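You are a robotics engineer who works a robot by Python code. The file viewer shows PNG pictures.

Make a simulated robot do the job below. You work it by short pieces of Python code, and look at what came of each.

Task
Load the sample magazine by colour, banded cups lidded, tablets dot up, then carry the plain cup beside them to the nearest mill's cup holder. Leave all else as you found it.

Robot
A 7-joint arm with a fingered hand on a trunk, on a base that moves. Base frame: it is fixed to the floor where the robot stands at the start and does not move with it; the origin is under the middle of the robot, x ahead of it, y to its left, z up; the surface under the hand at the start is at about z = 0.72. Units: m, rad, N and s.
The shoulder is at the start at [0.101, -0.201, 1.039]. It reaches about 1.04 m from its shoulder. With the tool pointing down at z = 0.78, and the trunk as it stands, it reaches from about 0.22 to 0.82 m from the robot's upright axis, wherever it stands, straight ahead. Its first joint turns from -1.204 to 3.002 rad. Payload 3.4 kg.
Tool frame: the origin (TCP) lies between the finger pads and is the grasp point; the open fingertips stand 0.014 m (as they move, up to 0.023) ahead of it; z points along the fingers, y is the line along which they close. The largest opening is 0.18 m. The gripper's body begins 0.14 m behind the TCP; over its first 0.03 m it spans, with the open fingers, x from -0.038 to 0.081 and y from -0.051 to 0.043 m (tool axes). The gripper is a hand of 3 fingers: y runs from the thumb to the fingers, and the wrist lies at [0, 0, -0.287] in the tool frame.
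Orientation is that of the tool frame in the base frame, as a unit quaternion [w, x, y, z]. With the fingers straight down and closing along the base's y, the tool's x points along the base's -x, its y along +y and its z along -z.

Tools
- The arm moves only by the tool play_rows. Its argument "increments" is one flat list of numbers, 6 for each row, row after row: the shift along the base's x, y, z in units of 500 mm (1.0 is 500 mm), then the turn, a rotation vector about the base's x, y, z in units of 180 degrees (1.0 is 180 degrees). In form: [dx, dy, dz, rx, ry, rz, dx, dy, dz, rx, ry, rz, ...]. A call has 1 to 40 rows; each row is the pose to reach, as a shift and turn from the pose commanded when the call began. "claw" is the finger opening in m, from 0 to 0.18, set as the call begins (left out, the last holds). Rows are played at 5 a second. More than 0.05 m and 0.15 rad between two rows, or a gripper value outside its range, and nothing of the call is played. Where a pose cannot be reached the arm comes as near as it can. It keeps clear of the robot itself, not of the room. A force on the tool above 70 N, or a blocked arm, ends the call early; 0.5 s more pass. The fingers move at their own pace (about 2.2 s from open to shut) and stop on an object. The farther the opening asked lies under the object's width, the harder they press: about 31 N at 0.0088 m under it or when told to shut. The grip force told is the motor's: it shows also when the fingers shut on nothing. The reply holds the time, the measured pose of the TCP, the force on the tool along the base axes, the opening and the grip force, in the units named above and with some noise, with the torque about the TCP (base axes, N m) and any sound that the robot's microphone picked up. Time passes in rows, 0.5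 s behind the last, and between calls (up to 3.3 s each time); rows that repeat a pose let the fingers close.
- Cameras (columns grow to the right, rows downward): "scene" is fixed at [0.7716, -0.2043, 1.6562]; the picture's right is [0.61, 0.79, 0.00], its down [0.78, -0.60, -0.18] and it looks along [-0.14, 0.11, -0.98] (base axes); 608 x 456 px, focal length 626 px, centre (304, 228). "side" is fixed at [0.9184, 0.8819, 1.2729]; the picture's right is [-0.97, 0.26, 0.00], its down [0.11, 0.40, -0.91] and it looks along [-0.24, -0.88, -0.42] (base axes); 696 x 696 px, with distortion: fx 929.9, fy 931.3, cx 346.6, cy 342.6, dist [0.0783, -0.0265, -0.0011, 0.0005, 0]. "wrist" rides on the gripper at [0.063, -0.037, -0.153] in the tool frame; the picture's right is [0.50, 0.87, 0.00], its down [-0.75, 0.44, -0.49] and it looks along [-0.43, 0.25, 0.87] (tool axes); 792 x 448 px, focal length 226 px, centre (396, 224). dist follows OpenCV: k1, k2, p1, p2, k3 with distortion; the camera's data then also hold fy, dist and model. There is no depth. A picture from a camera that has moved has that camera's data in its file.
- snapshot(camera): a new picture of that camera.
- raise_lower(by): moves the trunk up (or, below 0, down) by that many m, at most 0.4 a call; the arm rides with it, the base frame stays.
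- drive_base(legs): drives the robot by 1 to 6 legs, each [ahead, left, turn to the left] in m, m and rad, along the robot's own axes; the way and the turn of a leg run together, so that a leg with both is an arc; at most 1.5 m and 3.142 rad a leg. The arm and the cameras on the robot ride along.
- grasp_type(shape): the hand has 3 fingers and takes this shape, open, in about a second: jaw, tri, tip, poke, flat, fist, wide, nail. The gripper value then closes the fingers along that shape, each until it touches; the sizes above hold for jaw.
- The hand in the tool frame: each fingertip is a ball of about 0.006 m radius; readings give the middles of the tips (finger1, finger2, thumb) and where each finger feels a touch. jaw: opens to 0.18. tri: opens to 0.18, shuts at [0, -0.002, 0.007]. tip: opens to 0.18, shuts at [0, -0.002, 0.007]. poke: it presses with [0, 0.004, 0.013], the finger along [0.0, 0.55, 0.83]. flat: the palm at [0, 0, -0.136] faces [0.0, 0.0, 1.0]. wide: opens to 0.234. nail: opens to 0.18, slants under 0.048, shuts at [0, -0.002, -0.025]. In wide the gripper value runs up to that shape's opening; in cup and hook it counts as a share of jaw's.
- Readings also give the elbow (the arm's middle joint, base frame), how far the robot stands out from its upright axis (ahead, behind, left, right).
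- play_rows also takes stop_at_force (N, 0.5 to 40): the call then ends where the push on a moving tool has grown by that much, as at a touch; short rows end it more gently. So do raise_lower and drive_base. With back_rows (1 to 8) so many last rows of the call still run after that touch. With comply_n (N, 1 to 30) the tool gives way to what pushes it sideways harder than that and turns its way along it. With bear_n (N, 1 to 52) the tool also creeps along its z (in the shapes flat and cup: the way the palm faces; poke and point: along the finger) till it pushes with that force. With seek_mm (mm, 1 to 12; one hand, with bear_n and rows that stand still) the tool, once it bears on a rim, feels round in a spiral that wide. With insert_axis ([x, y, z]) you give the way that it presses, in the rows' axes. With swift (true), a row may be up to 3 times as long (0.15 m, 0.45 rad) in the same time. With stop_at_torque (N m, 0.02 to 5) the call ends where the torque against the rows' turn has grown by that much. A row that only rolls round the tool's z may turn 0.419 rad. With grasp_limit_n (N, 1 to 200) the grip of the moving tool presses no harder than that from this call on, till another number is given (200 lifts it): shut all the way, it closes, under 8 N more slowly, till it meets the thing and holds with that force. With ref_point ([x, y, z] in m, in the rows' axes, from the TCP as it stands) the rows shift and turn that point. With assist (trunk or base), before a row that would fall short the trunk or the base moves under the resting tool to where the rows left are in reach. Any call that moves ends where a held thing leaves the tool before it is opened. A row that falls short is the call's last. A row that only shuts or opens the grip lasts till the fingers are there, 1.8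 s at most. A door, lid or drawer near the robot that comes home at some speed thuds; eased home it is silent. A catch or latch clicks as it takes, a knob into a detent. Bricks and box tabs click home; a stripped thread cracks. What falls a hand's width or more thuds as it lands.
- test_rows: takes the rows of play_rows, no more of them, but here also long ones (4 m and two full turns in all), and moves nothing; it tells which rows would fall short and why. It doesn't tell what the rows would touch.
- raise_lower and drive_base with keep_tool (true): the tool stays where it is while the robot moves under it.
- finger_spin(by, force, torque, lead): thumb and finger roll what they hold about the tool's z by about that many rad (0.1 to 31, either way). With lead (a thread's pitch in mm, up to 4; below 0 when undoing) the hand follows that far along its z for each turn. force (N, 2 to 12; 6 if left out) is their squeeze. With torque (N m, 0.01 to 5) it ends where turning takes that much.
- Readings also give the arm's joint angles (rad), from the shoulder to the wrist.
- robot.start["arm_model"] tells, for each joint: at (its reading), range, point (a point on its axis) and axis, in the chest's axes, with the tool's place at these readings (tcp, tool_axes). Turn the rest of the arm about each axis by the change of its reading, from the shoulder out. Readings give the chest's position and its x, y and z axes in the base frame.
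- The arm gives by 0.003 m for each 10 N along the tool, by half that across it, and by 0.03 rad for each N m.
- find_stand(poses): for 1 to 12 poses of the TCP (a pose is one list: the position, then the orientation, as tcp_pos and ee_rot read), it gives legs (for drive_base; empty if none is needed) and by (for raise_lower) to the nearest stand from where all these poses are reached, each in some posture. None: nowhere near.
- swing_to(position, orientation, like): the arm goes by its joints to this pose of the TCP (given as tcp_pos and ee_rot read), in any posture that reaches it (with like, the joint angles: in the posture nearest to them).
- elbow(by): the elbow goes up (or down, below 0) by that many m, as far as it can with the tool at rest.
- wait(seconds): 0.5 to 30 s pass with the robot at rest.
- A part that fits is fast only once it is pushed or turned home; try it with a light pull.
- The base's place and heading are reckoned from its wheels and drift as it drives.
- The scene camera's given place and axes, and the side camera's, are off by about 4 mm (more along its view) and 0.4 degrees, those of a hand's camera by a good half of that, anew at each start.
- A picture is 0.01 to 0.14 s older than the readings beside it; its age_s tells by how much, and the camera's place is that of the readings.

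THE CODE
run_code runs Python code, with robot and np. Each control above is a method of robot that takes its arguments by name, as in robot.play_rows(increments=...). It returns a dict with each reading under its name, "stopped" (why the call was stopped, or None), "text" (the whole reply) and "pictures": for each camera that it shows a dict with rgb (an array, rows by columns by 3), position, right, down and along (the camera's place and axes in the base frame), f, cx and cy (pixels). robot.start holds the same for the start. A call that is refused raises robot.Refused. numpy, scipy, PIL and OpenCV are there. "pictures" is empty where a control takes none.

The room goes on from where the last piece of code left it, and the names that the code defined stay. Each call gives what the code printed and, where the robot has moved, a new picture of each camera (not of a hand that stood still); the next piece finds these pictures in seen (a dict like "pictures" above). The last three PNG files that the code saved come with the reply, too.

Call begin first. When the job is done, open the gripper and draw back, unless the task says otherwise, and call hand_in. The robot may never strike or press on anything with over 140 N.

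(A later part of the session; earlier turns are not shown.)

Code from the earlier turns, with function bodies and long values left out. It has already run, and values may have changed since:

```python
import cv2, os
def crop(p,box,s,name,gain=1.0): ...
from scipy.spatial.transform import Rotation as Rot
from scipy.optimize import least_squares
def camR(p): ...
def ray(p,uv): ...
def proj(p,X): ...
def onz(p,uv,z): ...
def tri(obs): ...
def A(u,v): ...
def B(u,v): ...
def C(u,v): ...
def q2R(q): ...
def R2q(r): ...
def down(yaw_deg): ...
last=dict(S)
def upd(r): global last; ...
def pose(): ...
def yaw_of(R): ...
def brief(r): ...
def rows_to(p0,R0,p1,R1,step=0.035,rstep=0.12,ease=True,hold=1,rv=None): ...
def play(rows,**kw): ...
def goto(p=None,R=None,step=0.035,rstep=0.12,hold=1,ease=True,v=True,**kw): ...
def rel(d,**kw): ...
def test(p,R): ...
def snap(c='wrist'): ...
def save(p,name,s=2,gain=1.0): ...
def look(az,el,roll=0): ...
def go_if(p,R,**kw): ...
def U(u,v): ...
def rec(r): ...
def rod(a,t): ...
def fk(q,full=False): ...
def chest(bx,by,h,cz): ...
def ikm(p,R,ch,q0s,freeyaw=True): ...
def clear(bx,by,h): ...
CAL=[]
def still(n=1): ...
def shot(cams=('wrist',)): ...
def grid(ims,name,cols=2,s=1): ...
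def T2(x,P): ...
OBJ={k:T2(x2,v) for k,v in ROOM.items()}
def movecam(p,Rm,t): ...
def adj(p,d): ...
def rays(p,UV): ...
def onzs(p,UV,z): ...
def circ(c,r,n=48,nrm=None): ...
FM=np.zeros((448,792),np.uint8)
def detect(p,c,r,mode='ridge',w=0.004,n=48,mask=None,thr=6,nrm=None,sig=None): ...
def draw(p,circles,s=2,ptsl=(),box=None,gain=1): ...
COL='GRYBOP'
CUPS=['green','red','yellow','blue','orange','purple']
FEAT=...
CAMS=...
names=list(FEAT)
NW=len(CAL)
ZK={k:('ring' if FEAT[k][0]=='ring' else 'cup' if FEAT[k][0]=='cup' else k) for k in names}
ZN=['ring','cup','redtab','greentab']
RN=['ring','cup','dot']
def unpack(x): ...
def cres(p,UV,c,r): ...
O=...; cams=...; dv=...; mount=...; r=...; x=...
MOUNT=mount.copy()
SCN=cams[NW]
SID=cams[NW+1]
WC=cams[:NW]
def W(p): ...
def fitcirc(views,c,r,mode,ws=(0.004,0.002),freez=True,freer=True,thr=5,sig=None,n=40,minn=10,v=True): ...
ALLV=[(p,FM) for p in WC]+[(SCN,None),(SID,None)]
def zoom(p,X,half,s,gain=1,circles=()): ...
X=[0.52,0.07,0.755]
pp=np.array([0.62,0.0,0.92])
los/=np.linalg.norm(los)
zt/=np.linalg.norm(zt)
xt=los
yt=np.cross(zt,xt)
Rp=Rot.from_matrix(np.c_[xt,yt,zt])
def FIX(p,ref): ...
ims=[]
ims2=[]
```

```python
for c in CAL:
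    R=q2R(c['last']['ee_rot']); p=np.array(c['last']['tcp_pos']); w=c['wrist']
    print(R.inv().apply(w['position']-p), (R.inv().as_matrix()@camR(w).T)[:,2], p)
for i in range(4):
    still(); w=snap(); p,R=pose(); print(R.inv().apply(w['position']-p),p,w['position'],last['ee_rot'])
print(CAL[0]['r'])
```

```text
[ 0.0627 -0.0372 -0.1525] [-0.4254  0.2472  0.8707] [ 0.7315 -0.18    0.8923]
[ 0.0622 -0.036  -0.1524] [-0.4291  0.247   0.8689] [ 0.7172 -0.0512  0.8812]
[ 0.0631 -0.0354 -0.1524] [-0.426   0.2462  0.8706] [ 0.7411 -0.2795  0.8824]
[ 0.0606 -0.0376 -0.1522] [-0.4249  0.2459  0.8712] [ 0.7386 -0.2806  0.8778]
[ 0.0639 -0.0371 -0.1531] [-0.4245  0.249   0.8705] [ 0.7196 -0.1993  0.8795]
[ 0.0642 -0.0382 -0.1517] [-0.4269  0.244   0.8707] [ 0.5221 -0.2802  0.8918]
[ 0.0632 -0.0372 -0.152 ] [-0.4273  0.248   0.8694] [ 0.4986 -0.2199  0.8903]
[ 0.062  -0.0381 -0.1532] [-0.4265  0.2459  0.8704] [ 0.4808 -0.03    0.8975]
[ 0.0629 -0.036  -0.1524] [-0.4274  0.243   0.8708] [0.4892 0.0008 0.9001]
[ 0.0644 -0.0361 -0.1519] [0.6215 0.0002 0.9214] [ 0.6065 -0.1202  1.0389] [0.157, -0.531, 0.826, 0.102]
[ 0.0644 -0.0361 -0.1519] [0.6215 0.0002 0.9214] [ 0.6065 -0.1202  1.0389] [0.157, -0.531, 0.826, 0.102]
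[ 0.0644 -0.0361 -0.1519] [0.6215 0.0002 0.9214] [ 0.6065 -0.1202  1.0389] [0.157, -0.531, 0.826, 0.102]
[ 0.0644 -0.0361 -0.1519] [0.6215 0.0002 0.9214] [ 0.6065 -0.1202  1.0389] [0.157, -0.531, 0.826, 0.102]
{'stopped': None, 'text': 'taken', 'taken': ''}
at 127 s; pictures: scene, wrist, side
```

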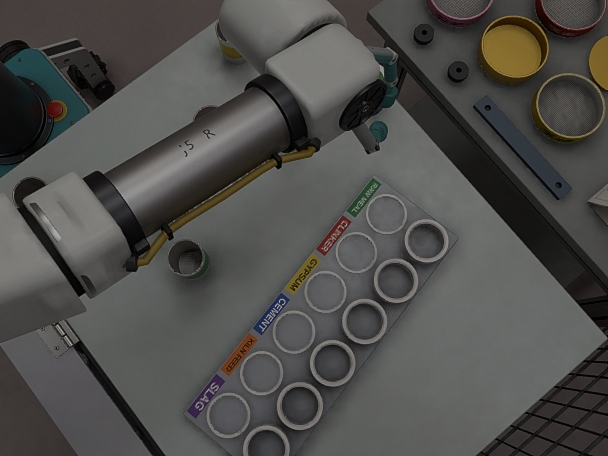

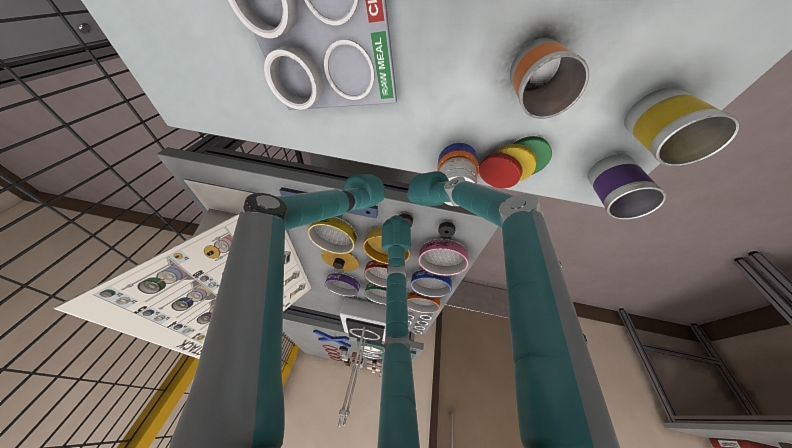

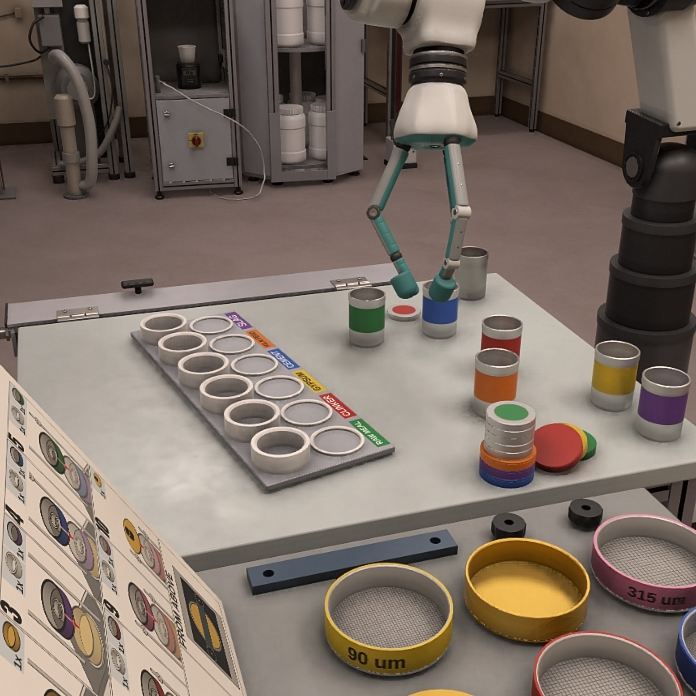

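```python
PTC=np.array([0.0631,-0.0365,-0.1525]); 
_al=np.array([-0.4263,0.2461,0.8704]);_al/=np.linalg.norm(_al);_r=np.array([0.5,0.8660254,0]);_r-=_al*(_al@_r);_r/=np.linalg.norm(_r)
RTC=np.c_[_r,np.cross(_al,_r),_al]
def settle(maxn=6):
    for i in range(maxn):
        p0=np.array(last['tcp_pos']); still()
        if np.abs(np.array(last['tcp_pos'])-p0).max()<0.00025: break
STATIC=[('t'+k,0.0291,'ridge',None) for k in COL]+[('p'+k,0.0291,'ridge',0.002) for k in COL]
def fmask(w):
    im=w['rgb'].astype(int); m=((im[...,1]-im[...,0]>18)&(im[...,2]-im[...,0]>18)&(np.abs(im[...,1]-im[...,2])<16)).astype(np.uint8)
    return cv2.dilate(m,np.ones((5,5),np.uint8))
def locate(w0,feats=None,v=True,mask=None):
    "refine the camera pose on known circles; returns corrected camera and true tool pose"
    feats=STATIC if feats is None else feats
    d=np.zeros(6); m=fmask(w0) if mask is None else mask; D=[]
    for wd in (0.003,0.0015):
        p=adj(w0,MOUNT+d)
        D=[(k,r_,detect(p,OBJ[k],r_,mode,wd,36,m,6,sig=sg)) for k,r_,mode,sg in feats]; D=[t for t in D if len(t[2])>=16]
        if not D: break
        def f(d):
            p=adj(w0,MOUNT+d); e=np.concatenate([cres(p,uv,OBJ[k],r_) for k,r_,uv in D])/0.4
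            return np.r_[np.sign(e)*np.sqrt(np.log1p(e*e))*0.6,d/np.r_[[.0015]*3,[.0007]*3]]
        d=least_squares(f,d,x_scale=1e-3).x
    p=adj(w0,MOUNT+d); n=adj(w0,d); Rt=camR(n).T@RTC.T; t=n['position']-Rt@PTC
    if v: print('  locate',len(D),'corr mm',np.round((n['position']-w0['position'])*1e3,1),'tool',t,'vs read',np.round((t-last['tcp_pos'])*1e3,1),'zdir',np.round(Rt[:,2],3))
    return p,t,Rot.from_matrix(Rt)
def touches(): return {k:v for k,v in last.items() if 'touch' in k or 'feel' in k}
TABLE=[(k,0.0248,'ridge',None) for k in CUPS+['plain']]
go_if([0.55,-0.2,0.90],down(137.5),claw=0.07)
c=OBJ['redtab']
go_if([c[0],c[1],0.85],down(137.5)); settle()
go_if([c[0],c[1],0.765],down(137.5),step=0.02); settle()
w,t,Rt=locate(snap(),STATIC+TABLE); print(fitcirc([(w,fmask(w))],c,0.0169,'sat',freez=False))
print(last['joint angles'])
```

```text
t=130.4 stopped=None tcp_pos=[0.5488, -0.2002, 0.899] force=[0.8, -0.6, 0.2] finger_gap=0.0692 gripper_force=0.0 zdir=[ 0.     0.006 -1.   ] yaw=137.4
t=132.7 stopped=None tcp_pos=[0.4969, -0.3652, 0.8508] force=[-0.3, -0.3, 0.0] finger_gap=0.0692 gripper_force=0.1 zdir=[-0.    -0.006 -1.   ] yaw=137.5
t=135.1 stopped=None tcp_pos=[0.4984, -0.3598, 0.7664] force=[0.2, 0.1, -0.3] finger_gap=0.0692 gripper_force=0.1 zdir=[ 0.003  0.001 -1.   ] yaw=137.5
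  locate 7 corr mm [ 0.9  0.5 -0.3] tool [ 0.4985 -0.3599  0.766 ] vs read [ 0.1 -0.1 -0.5] zdir [ 0.003  0.001 -1.   ]
[ 0.4976 -0.3624  0.7328] 0.0173 42 0.01
(array([ 0.4976, -0.3624,  0.7328]), np.float64(0.017316854645274316))
[0.97, 2.335, -1.895, 2.278, -1.77, 0.656, 0.703]
at 136 s; pictures: scene, wrist, side
```

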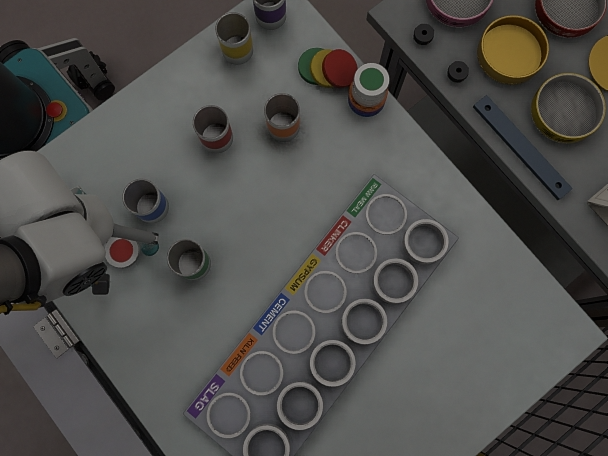

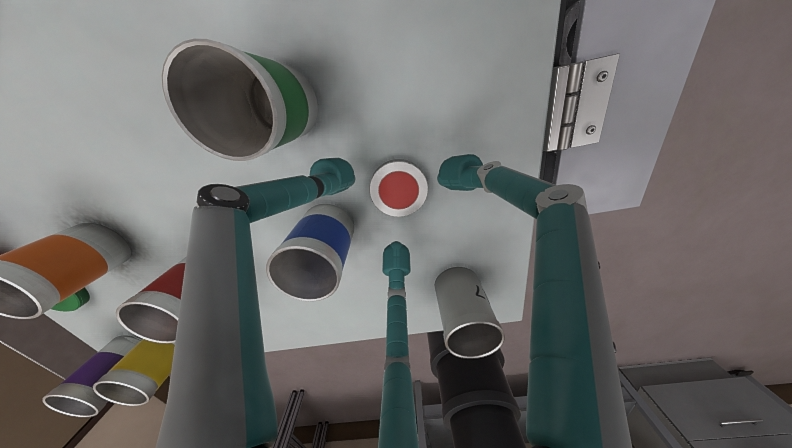

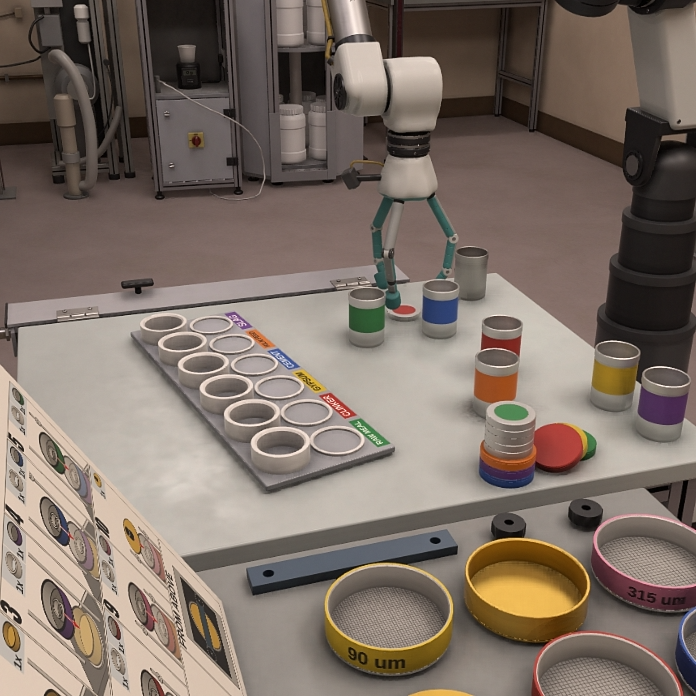

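```python
def dmove(d,R=None,**kw):
    "shift from the commanded pose"
    p0,R0=pose(); return goto(p0+np.array(d,float),R,**kw)
dmove([c[0]-t[0],c[1]-t[1],-0.018],down(137.5),step=0.008); settle()
w,t,Rt=locate(snap(),STATIC+TABLE)
r=dmove([c[0]-t[0],c[1]-t[1],-0.016],step=0.0015,ease=False,stop_at_force=2.5); still(); brief(last); print(last['text'])
w,t,Rt=locate(snap(),STATIC+TABLE)
grid([zoom(w,c,90,4),zoom(FIX(snap('side'),SID),c,45,8)],'a.png')
```

```text
t=137.0 stopped=None tcp_pos=[0.4968, -0.3618, 0.7473] force=[-0.3, 0.2, 0.7] finger_gap=0.0692 gripper_force=0.2 zdir=[ 0.003  0.001 -1.   ] yaw=137.4
  locate 6 corr mm [0.8 0.8 0.8] tool [ 0.4967 -0.3617  0.7481] vs read [ 0.1 -0.   0.8] zdir [ 0.004  0.001 -1.   ]
t=140.2 stopped=stopped in row 11: the force on the tool changed by as much as was asked; the commanded pose now lies on the row's line, as far along as the tool got tcp_pos=[0.4968, -0.3639, 0.7341] force=[0.2, 0.1, 0.0] finger_gap=0.0698 gripper_force=0.1 zdir=[ 0.001  0.002 -1.   ] yaw=137.5 | stopped in row 11: the force on the tool changed by as much as was asked; the commanded pose now lies on the row's line, as far along as the tool got
t=140.7 stopped=None tcp_pos=[0.4968, -0.3639, 0.7342] force=[-0.4, -0.9, 0.0] mean force=[0.45, 0.05, 0.39] finger_gap=0.0699 gripper_force=0.1 zdir=[ 0.003  0.001 -1.   ] yaw=137.5
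t: 140.7
tcp_pos: [0.4968, -0.3639, 0.7342]
ee_rot: [-0.001, 0.932, -0.362, 0.001]
force: [-0.4, -0.9, 0.0]
mean force: [0.45, 0.05, 0.39]
ft_torque: [-0.01, 0.0, -0.02]
finger_gap: 0.0699
gripper_force: 0.1
shape: tip
fingertips: [[0.0356, 0.0216, 0.0071], [-0.0358, 0.0213, 0.0071], [-0.0002, -0.0406, 0.0072]]
joint angles: [1.0, 2.257, -1.969, 2.241, -1.864, 0.621, 0.791]
elbow: [0.5337, -0.5599, 1.3193]
trunk travel left (down, up): [-0.305, 0.237]
robot x, y, heading: [0.0163, -0.4166, 1.572]
stands out: [0.288, 0.291, 0.266, 0.614]
chest position: [0.0234, -0.3975, 1.1977]
chest axes: [[0.0002, 0.9977, -0.0676], [-1.0, 0.0006, 0.0058], [0.0059, 0.0676, 0.9977]]
  locate 5 corr mm [ 0.2 -0.1  0.6] tool [ 0.4974 -0.3621  0.7353] vs read [0.6 1.8 1.1] zdir [ 0.004  0.001 -1.   ]
at 141 s; pictures: scene, wrist, side, a.png
```

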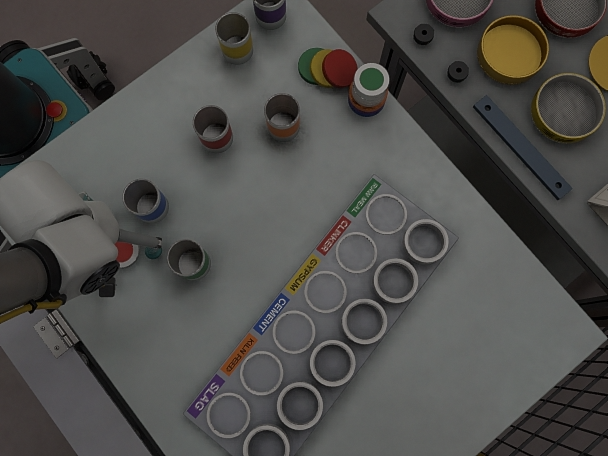

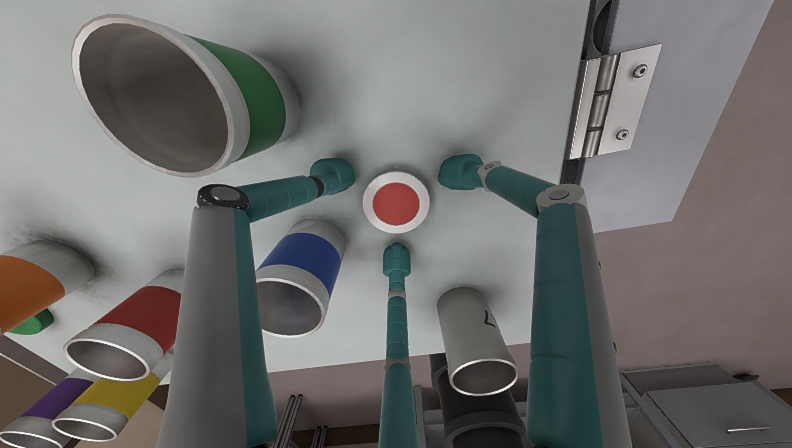

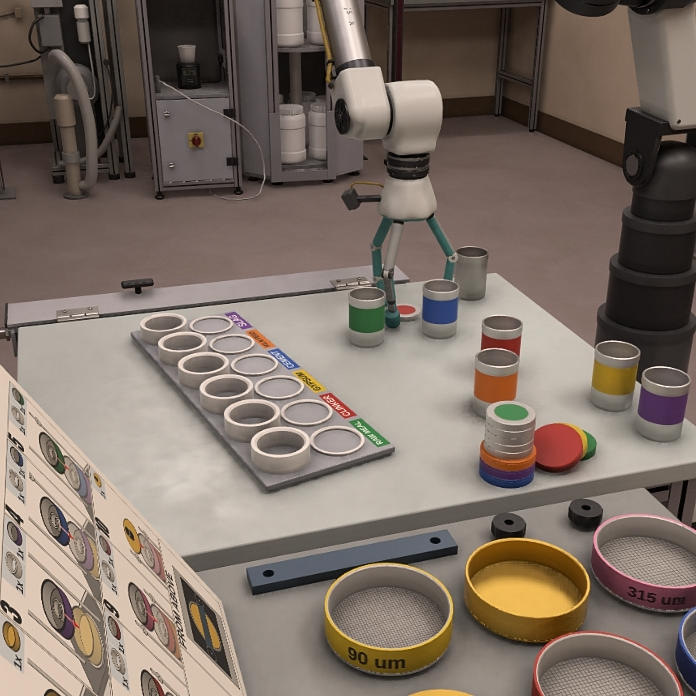

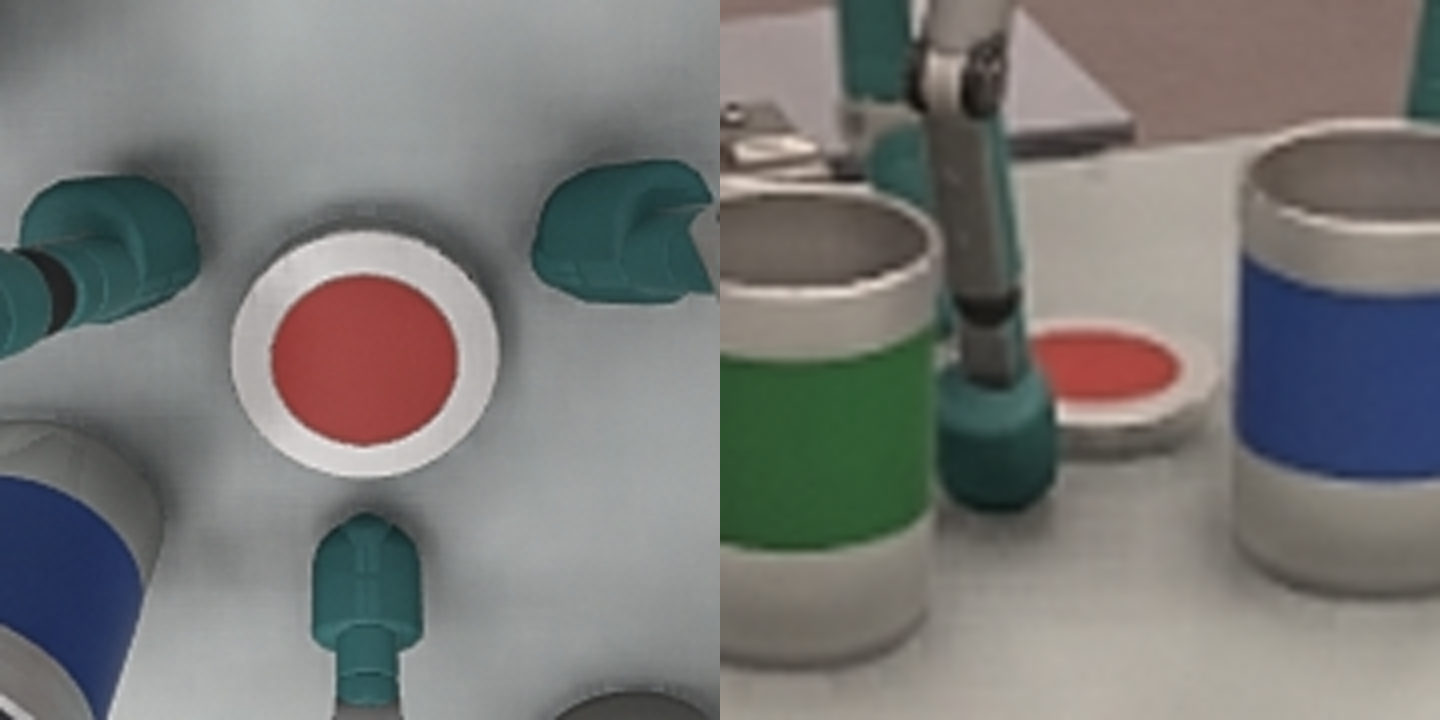

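```python
dmove([0,0,0.0005])
def grip(n,claw=0.0,hold=4): 
    r=play([np.zeros(6)]*hold,claw=claw,grasp_limit_n=n); brief(r); print('   tips',r['fingertips']); return r
grip(10)
dmove([0,0,0.02],step=0.005); settle(); brief(last)
w,t,Rt=locate(snap(),STATIC+TABLE)
def held_dot(w,t,Rt,zt=0.0025,r=0.0169,mode='sat'):
    c0=t+Rt.apply([0,0,zt]); res=fitcirc([(w,fmask(w) if mode!='sat' else None)],c0,r,mode,ws=(0.005,0.002),freez=True,freer=False,v=False)
    if res is None: return None
    print('  held at',res[0],'in tool',np.round(Rt.inv().apply(res[0]-t)*1e3,1)); return res[0]
h=held_dot(w,t,Rt)
grid([zoom(w,t,90,4),zoom(FIX(snap('side'),SID),t,45,8)],'a.png')
```

```text
t=141.2 stopped=None tcp_pos=[0.4969, -0.3639, 0.7342] force=[0.0, 0.4, 0.2] finger_gap=0.0699 gripper_force=0.0 zdir=[ 0.003  0.001 -1.   ] yaw=137.5
t=143.2 stopped=None tcp_pos=[0.4968, -0.3639, 0.7341] force=[-0.7, 0.4, -0.6] mean force=[-0.18, -0.04, 0.17] finger_gap=0.0461 gripper_force=9.2 zdir=[ 0.001  0.002 -1.   ] yaw=137.5 | touch: [[0.0214, 0.0139, 0.0065], [-0.0227, 0.0152, 0.0083], [0.0011, -0.0236, 0.0068]]
   tips [[0.0263, 0.0153, 0.0072], [-0.026, 0.015, 0.0073], [-0.0002, -0.0276, 0.0064]]
t=145.0 stopped=None tcp_pos=[0.4983, -0.3628, 0.7552] force=[-0.3, -0.1, -0.4] finger_gap=0.0461 gripper_force=10.0 zdir=[ 0.003  0.001 -1.   ] yaw=137.5 | touch: [[0.0223, 0.014, 0.0074], [-0.0231, 0.0136, 0.0075], [0.0001, -0.0238, 0.0072]]
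t=145.5 stopped=None tcp_pos=[0.4982, -0.3628, 0.7553] force=[-0.9, -0.4, -1.2] mean force=[0.22, -0.2, -1.04] finger_gap=0.0461 gripper_force=9.8 zdir=[ 0.003  0.001 -1.   ] yaw=137.5 | touch: [[0.022, 0.0142, 0.0061], [-0.0225, 0.0134, 0.0066], [0.0008, -0.0242, 0.0077]]
  locate 6 corr mm [0.9 1.3 1. ] tool [ 0.4989 -0.3625  0.7558] vs read [0.7 0.3 0.5] zdir [ 0.004  0.001 -1.   ]
  held at [ 0.4995 -0.3642  0.757 ] in tool [ 1.6  0.8 -1.2]
at 145 s; pictures: scene, wrist, side, a.png
```

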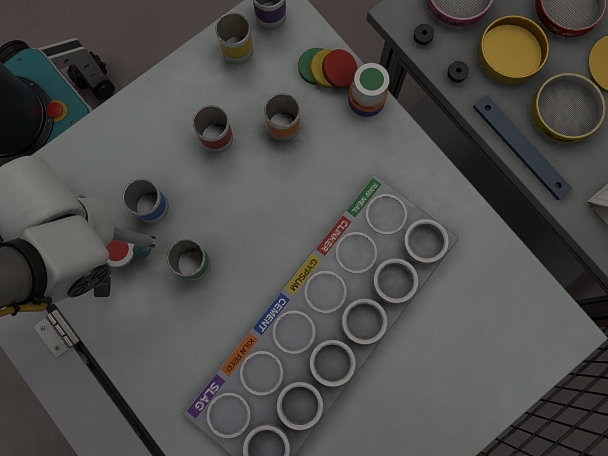

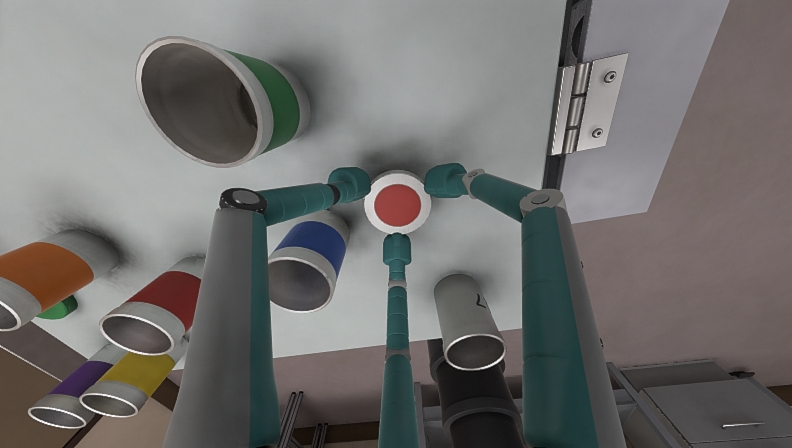

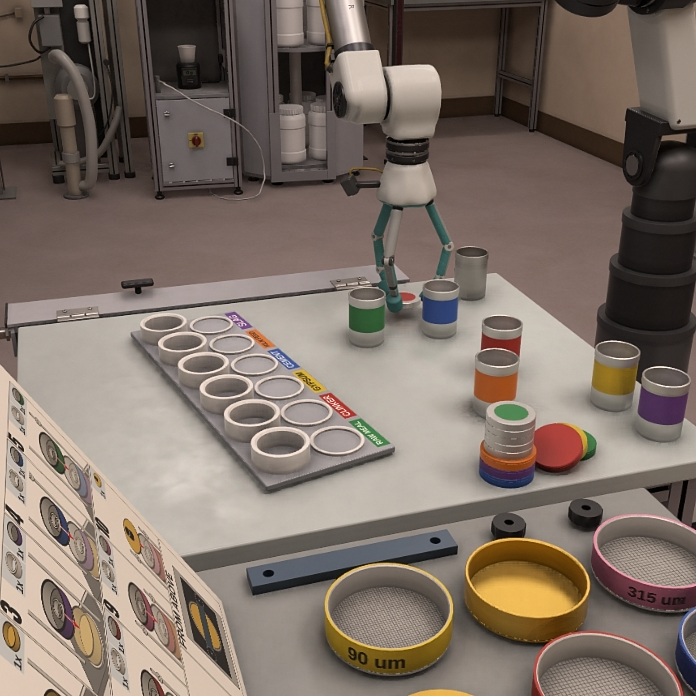

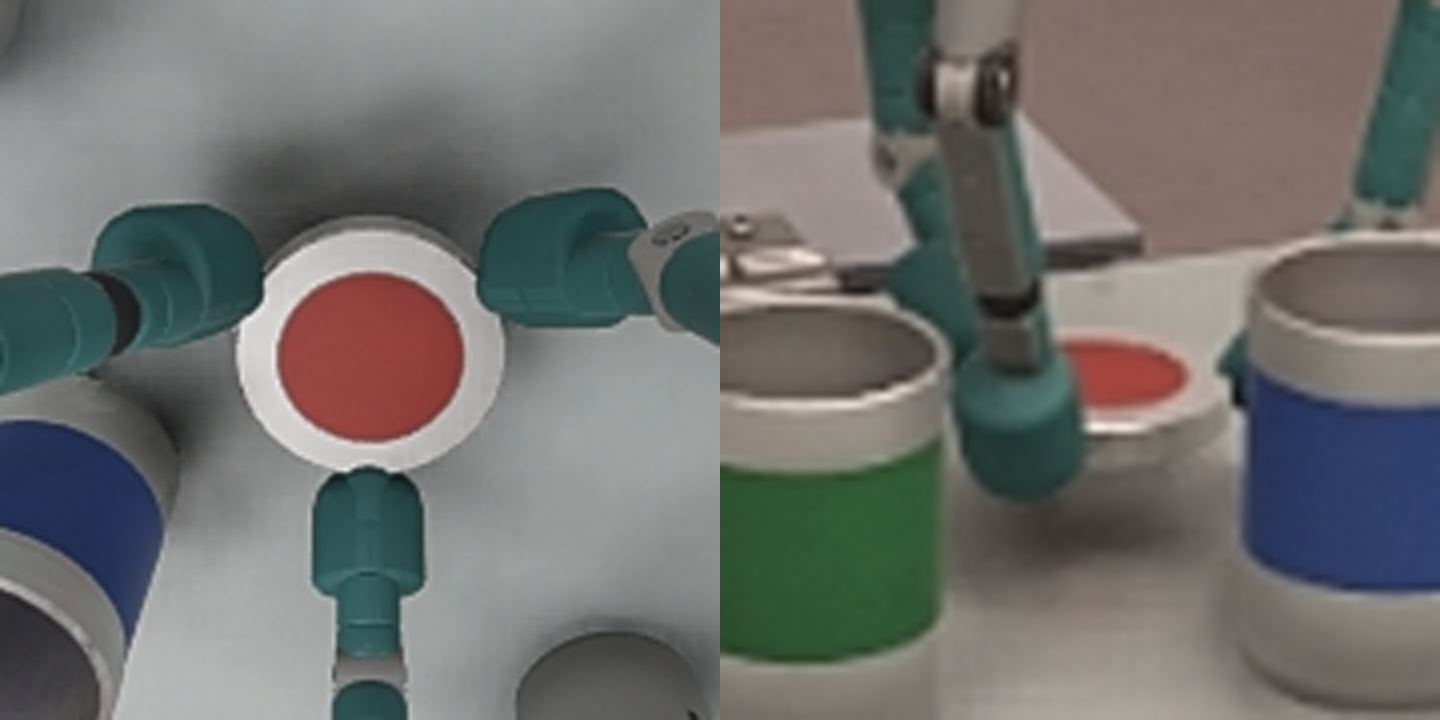

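```python
YM=160.9
def held(w,t,Rt,zt,r=0.0172,mode='sat',v=True):
    c0=t+Rt.apply([0,0.001,zt]); res=fitcirc([(w,fmask(w) if mode!='sat' else None)],c0,r,mode,ws=(0.004,0.002),freez=False,freer=True,v=False)
    if res is None: return None
    if v: print('  held at',res[0],'r',round(res[1],4),'in tool',np.round(Rt.inv().apply(res[0]-t)*1e3,1))
    return res[0]
def carry(xy,z,yaw,zsafe,step=0.03):
    p,R=pose()
    if p[2]<zsafe-0.003: assert goto([p[0],p[1],zsafe],None,step=0.02,v=False)['stopped'] is None
    r=go_if([xy[0],xy[1],zsafe],down(yaw),step=step,v=False); assert r is not None and r['stopped'] is None, r and r['text']
    settle(3)
    if z<zsafe:
        r=go_if([xy[0],xy[1],z],down(yaw),step=0.02,v=False); assert r is not None and r['stopped'] is None, r and r['text']
        settle()
    brief(last)
def align(target,zt,yaw,r=0.0172,mode='sat',tol=0.0006,n=4,feats=None,zgoal=None):
    for i in range(n):
        w,t,Rt=locate(snap(),feats); h=held(w,t,Rt,zt,r,mode)
        e=np.array(target[:2])-h[:2]; print('  err mm',np.round(e*1e3,1))
        if np.linalg.norm(e)<tol or i==n-1: return w,t,h,e
        dmove([e[0],e[1],0 if zgoal is None else zgoal-t[2]],down(yaw),v=False,hold=2); settle()
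carry(OBJ['tR'],0.757,YM,0.85)
w,t,h,e=align(OBJ['tR'],0.003,YM)
grid([zoom(w,t,90,4,circles=[(h,0.0172),(OBJ['tR'],0.0291),(OBJ['tY'],0.0291)]),zoom(FIX(snap('side'),SID),t,45,8)],'a.png')
```

```text
t=154.7 stopped=None tcp_pos=[0.7254, -0.1014, 0.7575] force=[-0.2, 0.4, -0.1] mean force=[-0.06, -0.16, -0.82] finger_gap=0.0466 gripper_force=10.1 zdir=[-0.003 -0.004 -1.   ] yaw=161.0 | touch: [[0.0224, 0.0125, 0.0067], [-0.0222, 0.0146, 0.0073], [-0.0001, -0.0249, 0.0065]]
  locate 10 corr mm [-1.   1.   0.2] tool [ 0.7244 -0.1004  0.7584] vs read [-1.   1.   0.9] zdir [-0.003 -0.003 -1.   ]
  held at [ 0.7237 -0.1019  0.7554] r 0.0174 in tool [-0.1  1.6  3. ]
  err mm [3.7 1.7]
  locate 10 corr mm [-0.7  0.5  0.4] tool [ 0.7284 -0.0993  0.7584] vs read [-0.5  1.1 -0.1] zdir [-0.004 -0.003 -1.   ]
  held at [ 0.7278 -0.1008  0.7554] r 0.0174 in tool [-0.1  1.6  3. ]
  err mm [-0.4  0.6]
  locate 10 corr mm [-1.2  0.4  0.3] tool [ 0.7283 -0.0985  0.7582] vs read [-0.3  2.4 -0.7] zdir [-0.003 -0.004 -1.   ]
  held at [ 0.7275 -0.0999  0.7552] r 0.0174 in tool [-0.2  1.5  3. ]
  err mm [-0.1 -0.3]
at 157 s; pictures: scene, wrist, side, a.png
```

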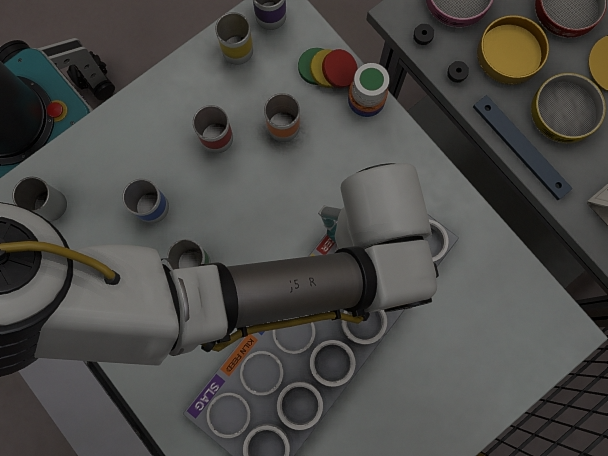

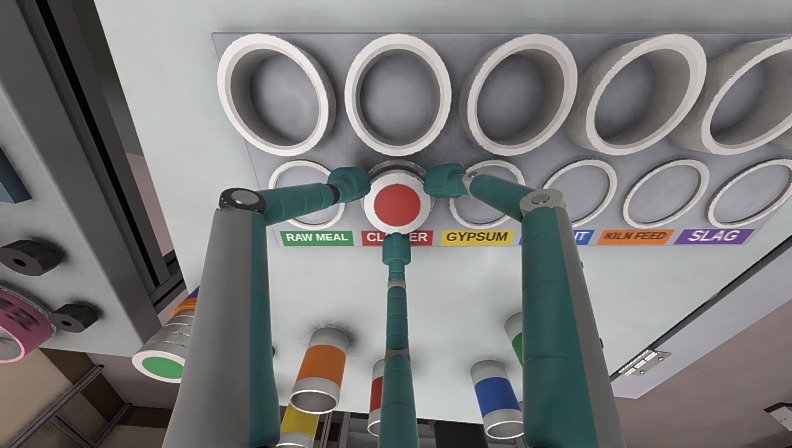

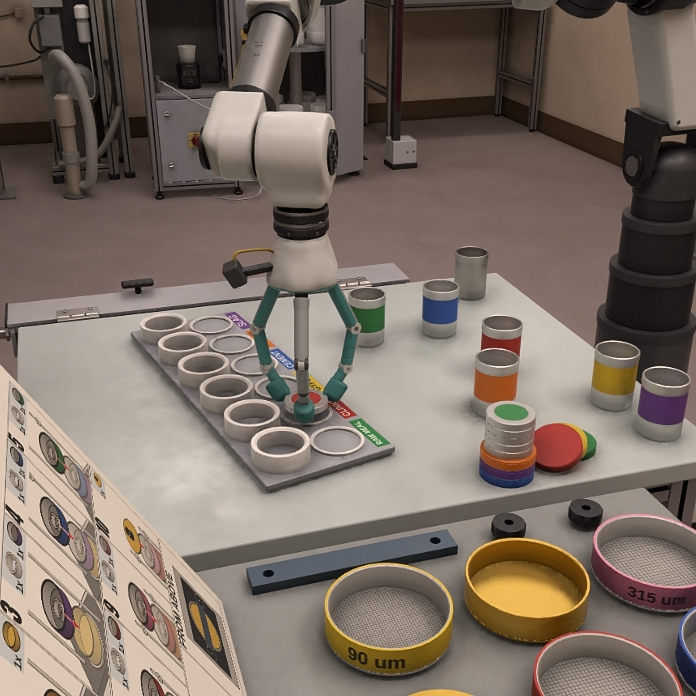

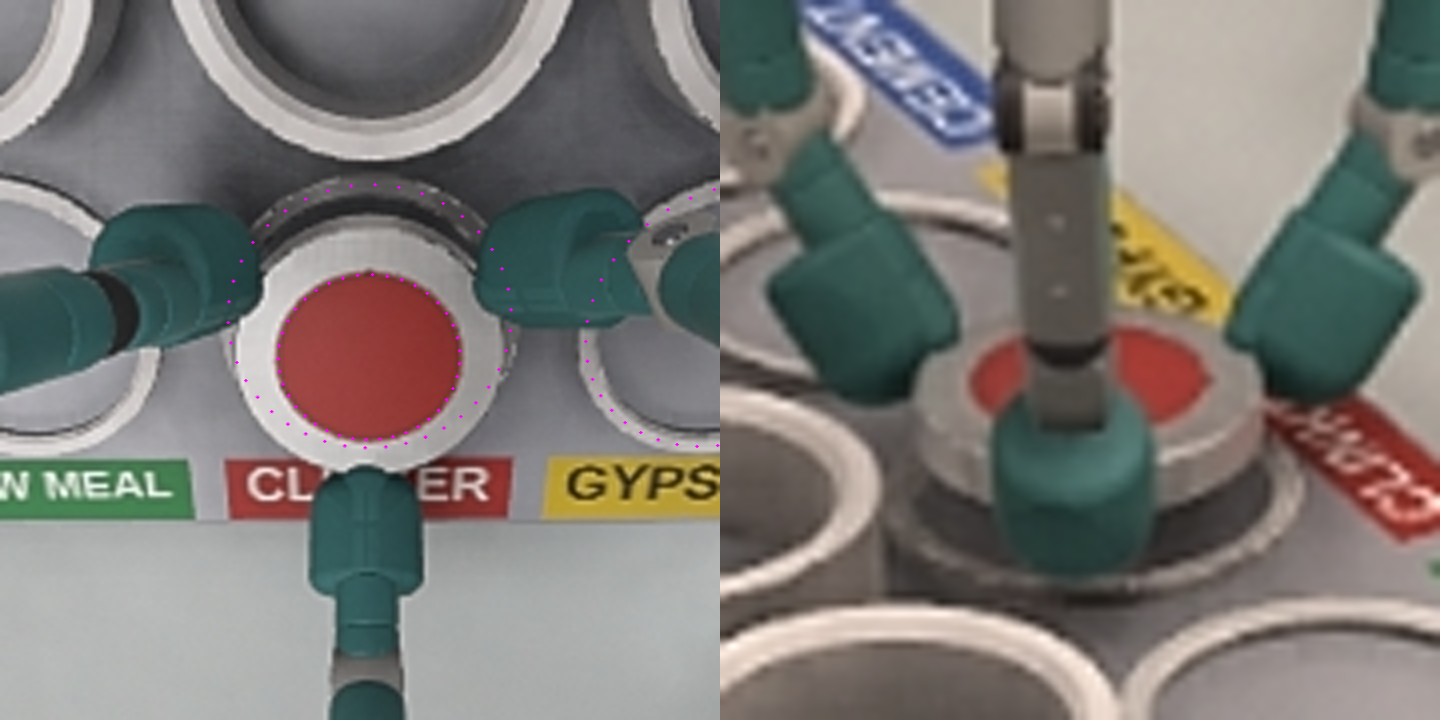

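```python
def lower(d,f=2.5,step=0.0015):
    r=dmove([0,0,-d],step=step,ease=False,stop_at_force=f,v=False); st=r['stopped']; still(); print('lower:',st and st[:60]); brief(last); return st
def release(claw,hold=3):
    r=play([np.zeros(6)]*hold,claw=claw); brief(r); return r
lower(0.016)
w,t,Rt=locate(snap()); h=held(w,t,Rt,0.003); print(h-OBJ['tR'])
release(0.062)
dmove([0,0,0.04],step=0.012); settle()
w,t,Rt=locate(snap())
res=fitcirc([(w,None),(FIX(snap('side'),SID),None)],np.r_[OBJ['tR'][:2],0.743],0.0171,'sat'); print(res[0]-OBJ['tR'])
grid([zoom(w,OBJ['tR'],60,6),zoom(FIX(snap('side'),SID),OBJ['tR'],45,8)],'a.png')
```

```text
lower: stopped in row 9: the force on the tool changed by as much a
t=159.9 stopped=None tcp_pos=[0.7298, -0.0997, 0.7484] force=[-0.3, -0.5, -0.7] mean force=[-0.2, -0.07, -0.52] finger_gap=0.0457 gripper_force=9.6 zdir=[-0.    -0.002 -1.   ] yaw=161.0 | touch: [[0.0219, 0.0132, 0.0066], [-0.0224, 0.0127, 0.0071], [0.0003, -0.0252, 0.0067]]
  locate 10 corr mm [-0.4 -0.4  0.1] tool [ 0.7285 -0.0986  0.7492] vs read [-1.3  1.1  0.8] zdir [-0.001 -0.003 -1.   ]
  held at [ 0.7281 -0.0999  0.7462] r 0.0175 in tool [0.1 1.3 3. ]
[0.0007 0.0004 0.0081]
t=161.4 stopped=None tcp_pos=[0.73, -0.0993, 0.7496] force=[1.0, -0.6, 0.5] mean force=[-0.14, -0.02, -0.13] finger_gap=0.0616 gripper_force=0.1 zdir=[-0.    -0.002 -1.   ] yaw=161.0
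t=163.1 stopped=None tcp_pos=[0.7292, -0.1, 0.7895] force=[0.0, -0.3, -0.2] finger_gap=0.0616 gripper_force=0.0 zdir=[-0.    -0.002 -1.   ] yaw=161.0
  locate 11 corr mm [-0.5  0.8 -0.4] tool [ 0.728  -0.0993  0.7891] vs read [-1.3  0.6 -0.4] zdir [-0.    -0.003 -1.   ]
[ 0.7279 -0.0997  0.7434] 0.0173 77 0.02
[0.0005 0.0005 0.0054]
at 164 s; pictures: scene, wrist, side, a.png
```

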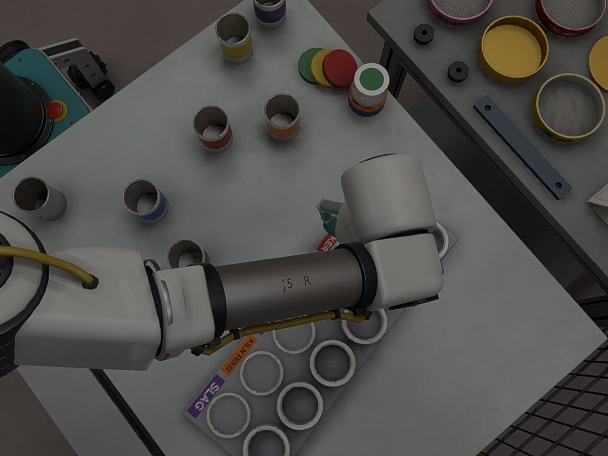

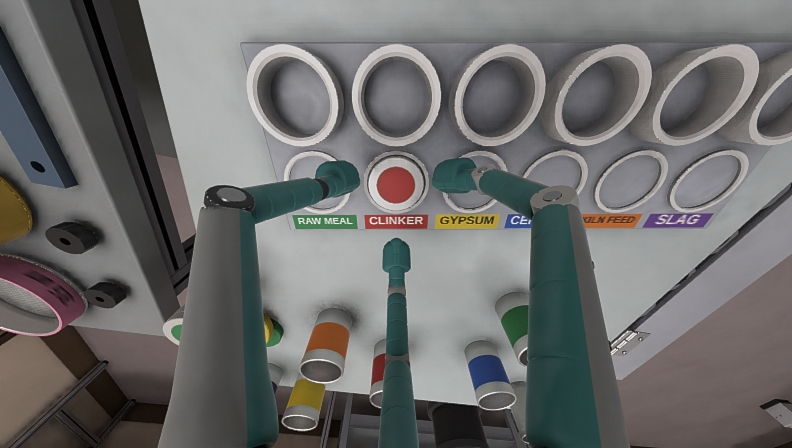

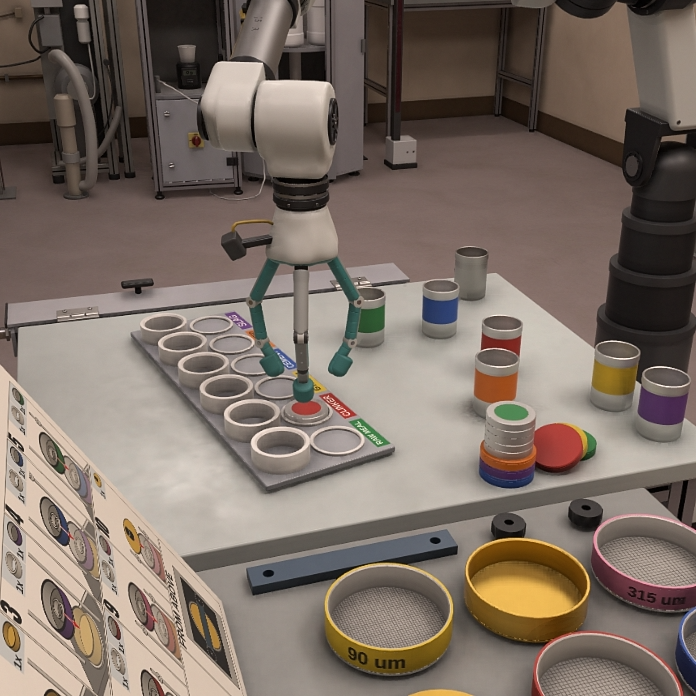

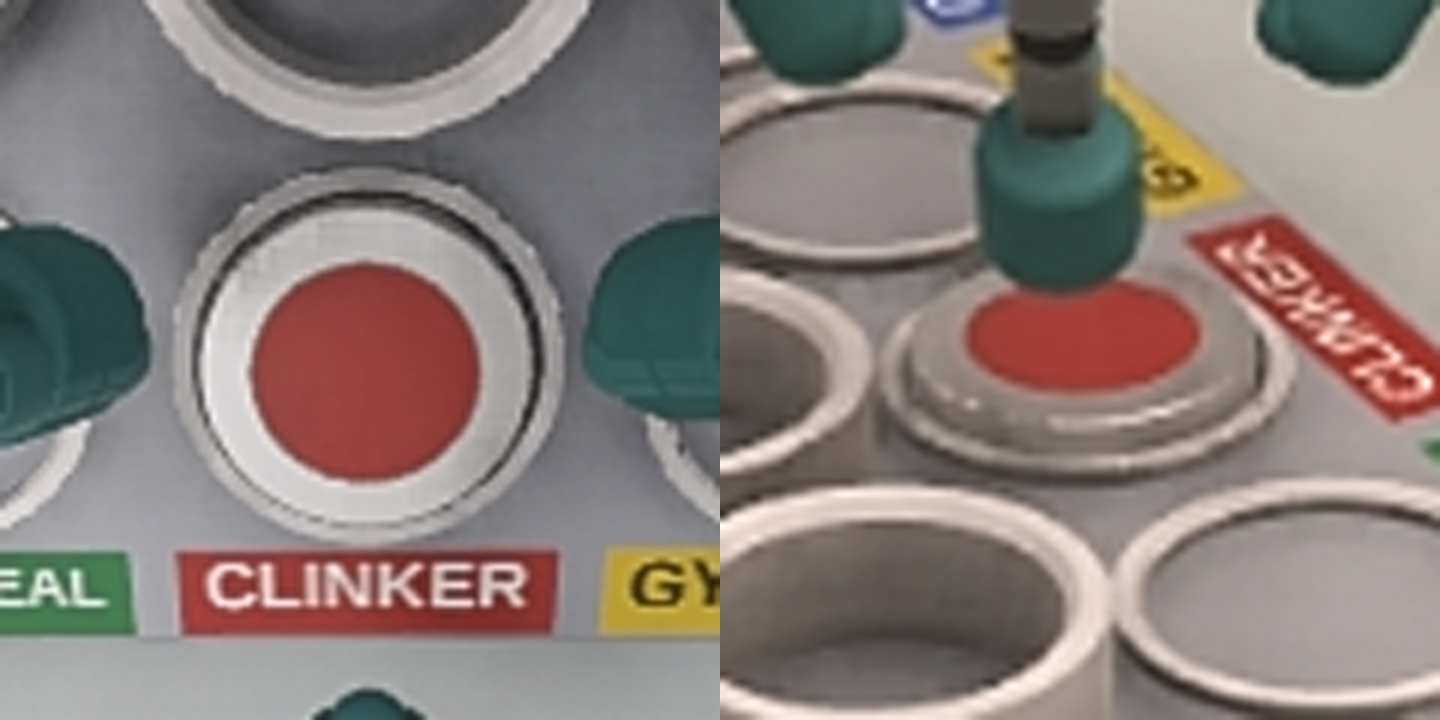

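```python
FEATS=STATIC+TABLE
def servo(goal,yaw,tol=0.0007,n=3,feats=None,R=None):
    for i in range(n):
        w,t,Rt=locate(snap(),feats or FEATS,v=False); e=np.array(goal)-t
        print('  servo err',np.round(e*1e3,1))
        if np.abs(e).max()<tol or i==n-1: return w,t,Rt
        dmove(e,down(yaw) if R is None else R,v=False,hold=2,step=0.006); settle()
def pick_tab(top,yaw=94,zt=0.0035):
    carry(top,top[2]+0.032,yaw,0.86)
    release(0.068,1)
    w,t,Rt=locate(snap(),FEATS)
    c,r_=fitcirc([(w,None),(FIX(snap('side'),SID),None)],top,0.0172,'sat',ws=(0.004,0.002),freez=False)
    off=Rt.apply([0,0.001,0]); g=c-off+[0,0,zt]
    servo(g+[0,0,0.012],yaw,tol=0.0015,n=2)
    w,t,Rt=servo(g,yaw)
    grip(10)
    dmove([0,0,0.015],step=0.004,v=False); dmove([0,0,0.03],step=0.012); settle()
    w,t2,Rt=locate(snap(),FEATS); zt=t[2]-c[2]; h=held(w,t2,Rt,zt)
    grid([zoom(w,t2,90,4),zoom(FIX(snap('side'),SID),t2-[0,0,0.035],72,5)],'a.png')
    return zt
zt=pick_tab(OBJ['greentab'])
```

```text
t=170.6 stopped=None tcp_pos=[0.5553, 0.0727, 0.8315] force=[0.3, -0.7, 0.7] mean force=[-0.47, -0.02, -0.29] finger_gap=0.0616 gripper_force=0.1 zdir=[ 0.001 -0.001 -1.   ] yaw=93.9
t=171.1 stopped=None tcp_pos=[0.5554, 0.0728, 0.8316] force=[-0.2, -0.1, -0.9] mean force=[-0.02, 0.22, -0.18] finger_gap=0.0677 gripper_force=0.0 zdir=[ 0.001 -0.001 -1.   ] yaw=93.9
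  locate 2 corr mm [-0.  -0.7 -0.5] tool [0.5557 0.0732 0.8324] vs read [0.3 0.4 0.8] zdir [ 0.003 -0.    -1.   ]
[0.5557 0.0758 0.7992] 0.0169 82 0.14
  servo err [  0.9   2.6 -17.8]
  servo err [-0.8  0.2  0.3]
  servo err [ -0.8   0.2 -11.7]
  servo err [-0.7 -0.6 -0.1]
  servo err [0.9 0.1 0.5]
t=177.8 stopped=None tcp_pos=[0.5564, 0.0762, 0.8019] force=[-0.8, 0.3, 0.4] mean force=[-0.21, -0.21, 0.05] finger_gap=0.0473 gripper_force=9.7 zdir=[-0.006  0.005 -1.   ] yaw=93.7 | touch: [[0.0225, 0.014, 0.0065], [-0.0233, 0.0123, 0.0067], [0.0002, -0.0242, 0.0074]]
   tips [[0.0257, 0.0151, 0.0063], [-0.0264, 0.015, 0.0068], [-0.0001, -0.0288, 0.0064]]
t=181.0 stopped=None tcp_pos=[0.5553, 0.0745, 0.8467] force=[-0.4, 0.6, -0.6] finger_gap=0.0473 gripper_force=9.9 zdir=[-0.007  0.004 -1.   ] yaw=93.8 | touch: [[0.0219, 0.0145, 0.0073], [-0.0233, 0.0141, 0.0074], [-0.0004, -0.0232, 0.0073]]
  locate 2 corr mm [-0.  -0.4 -0.5] tool [0.5556 0.0757 0.8472] vs read [0.3 1.2 0.5] zdir [-0.006  0.004 -1.   ]
  held at [0.5537 0.0756 0.8442] r 0.017 in tool [0.  1.9 3. ]
at 181 s; pictures: scene, wrist, side, a.png
```

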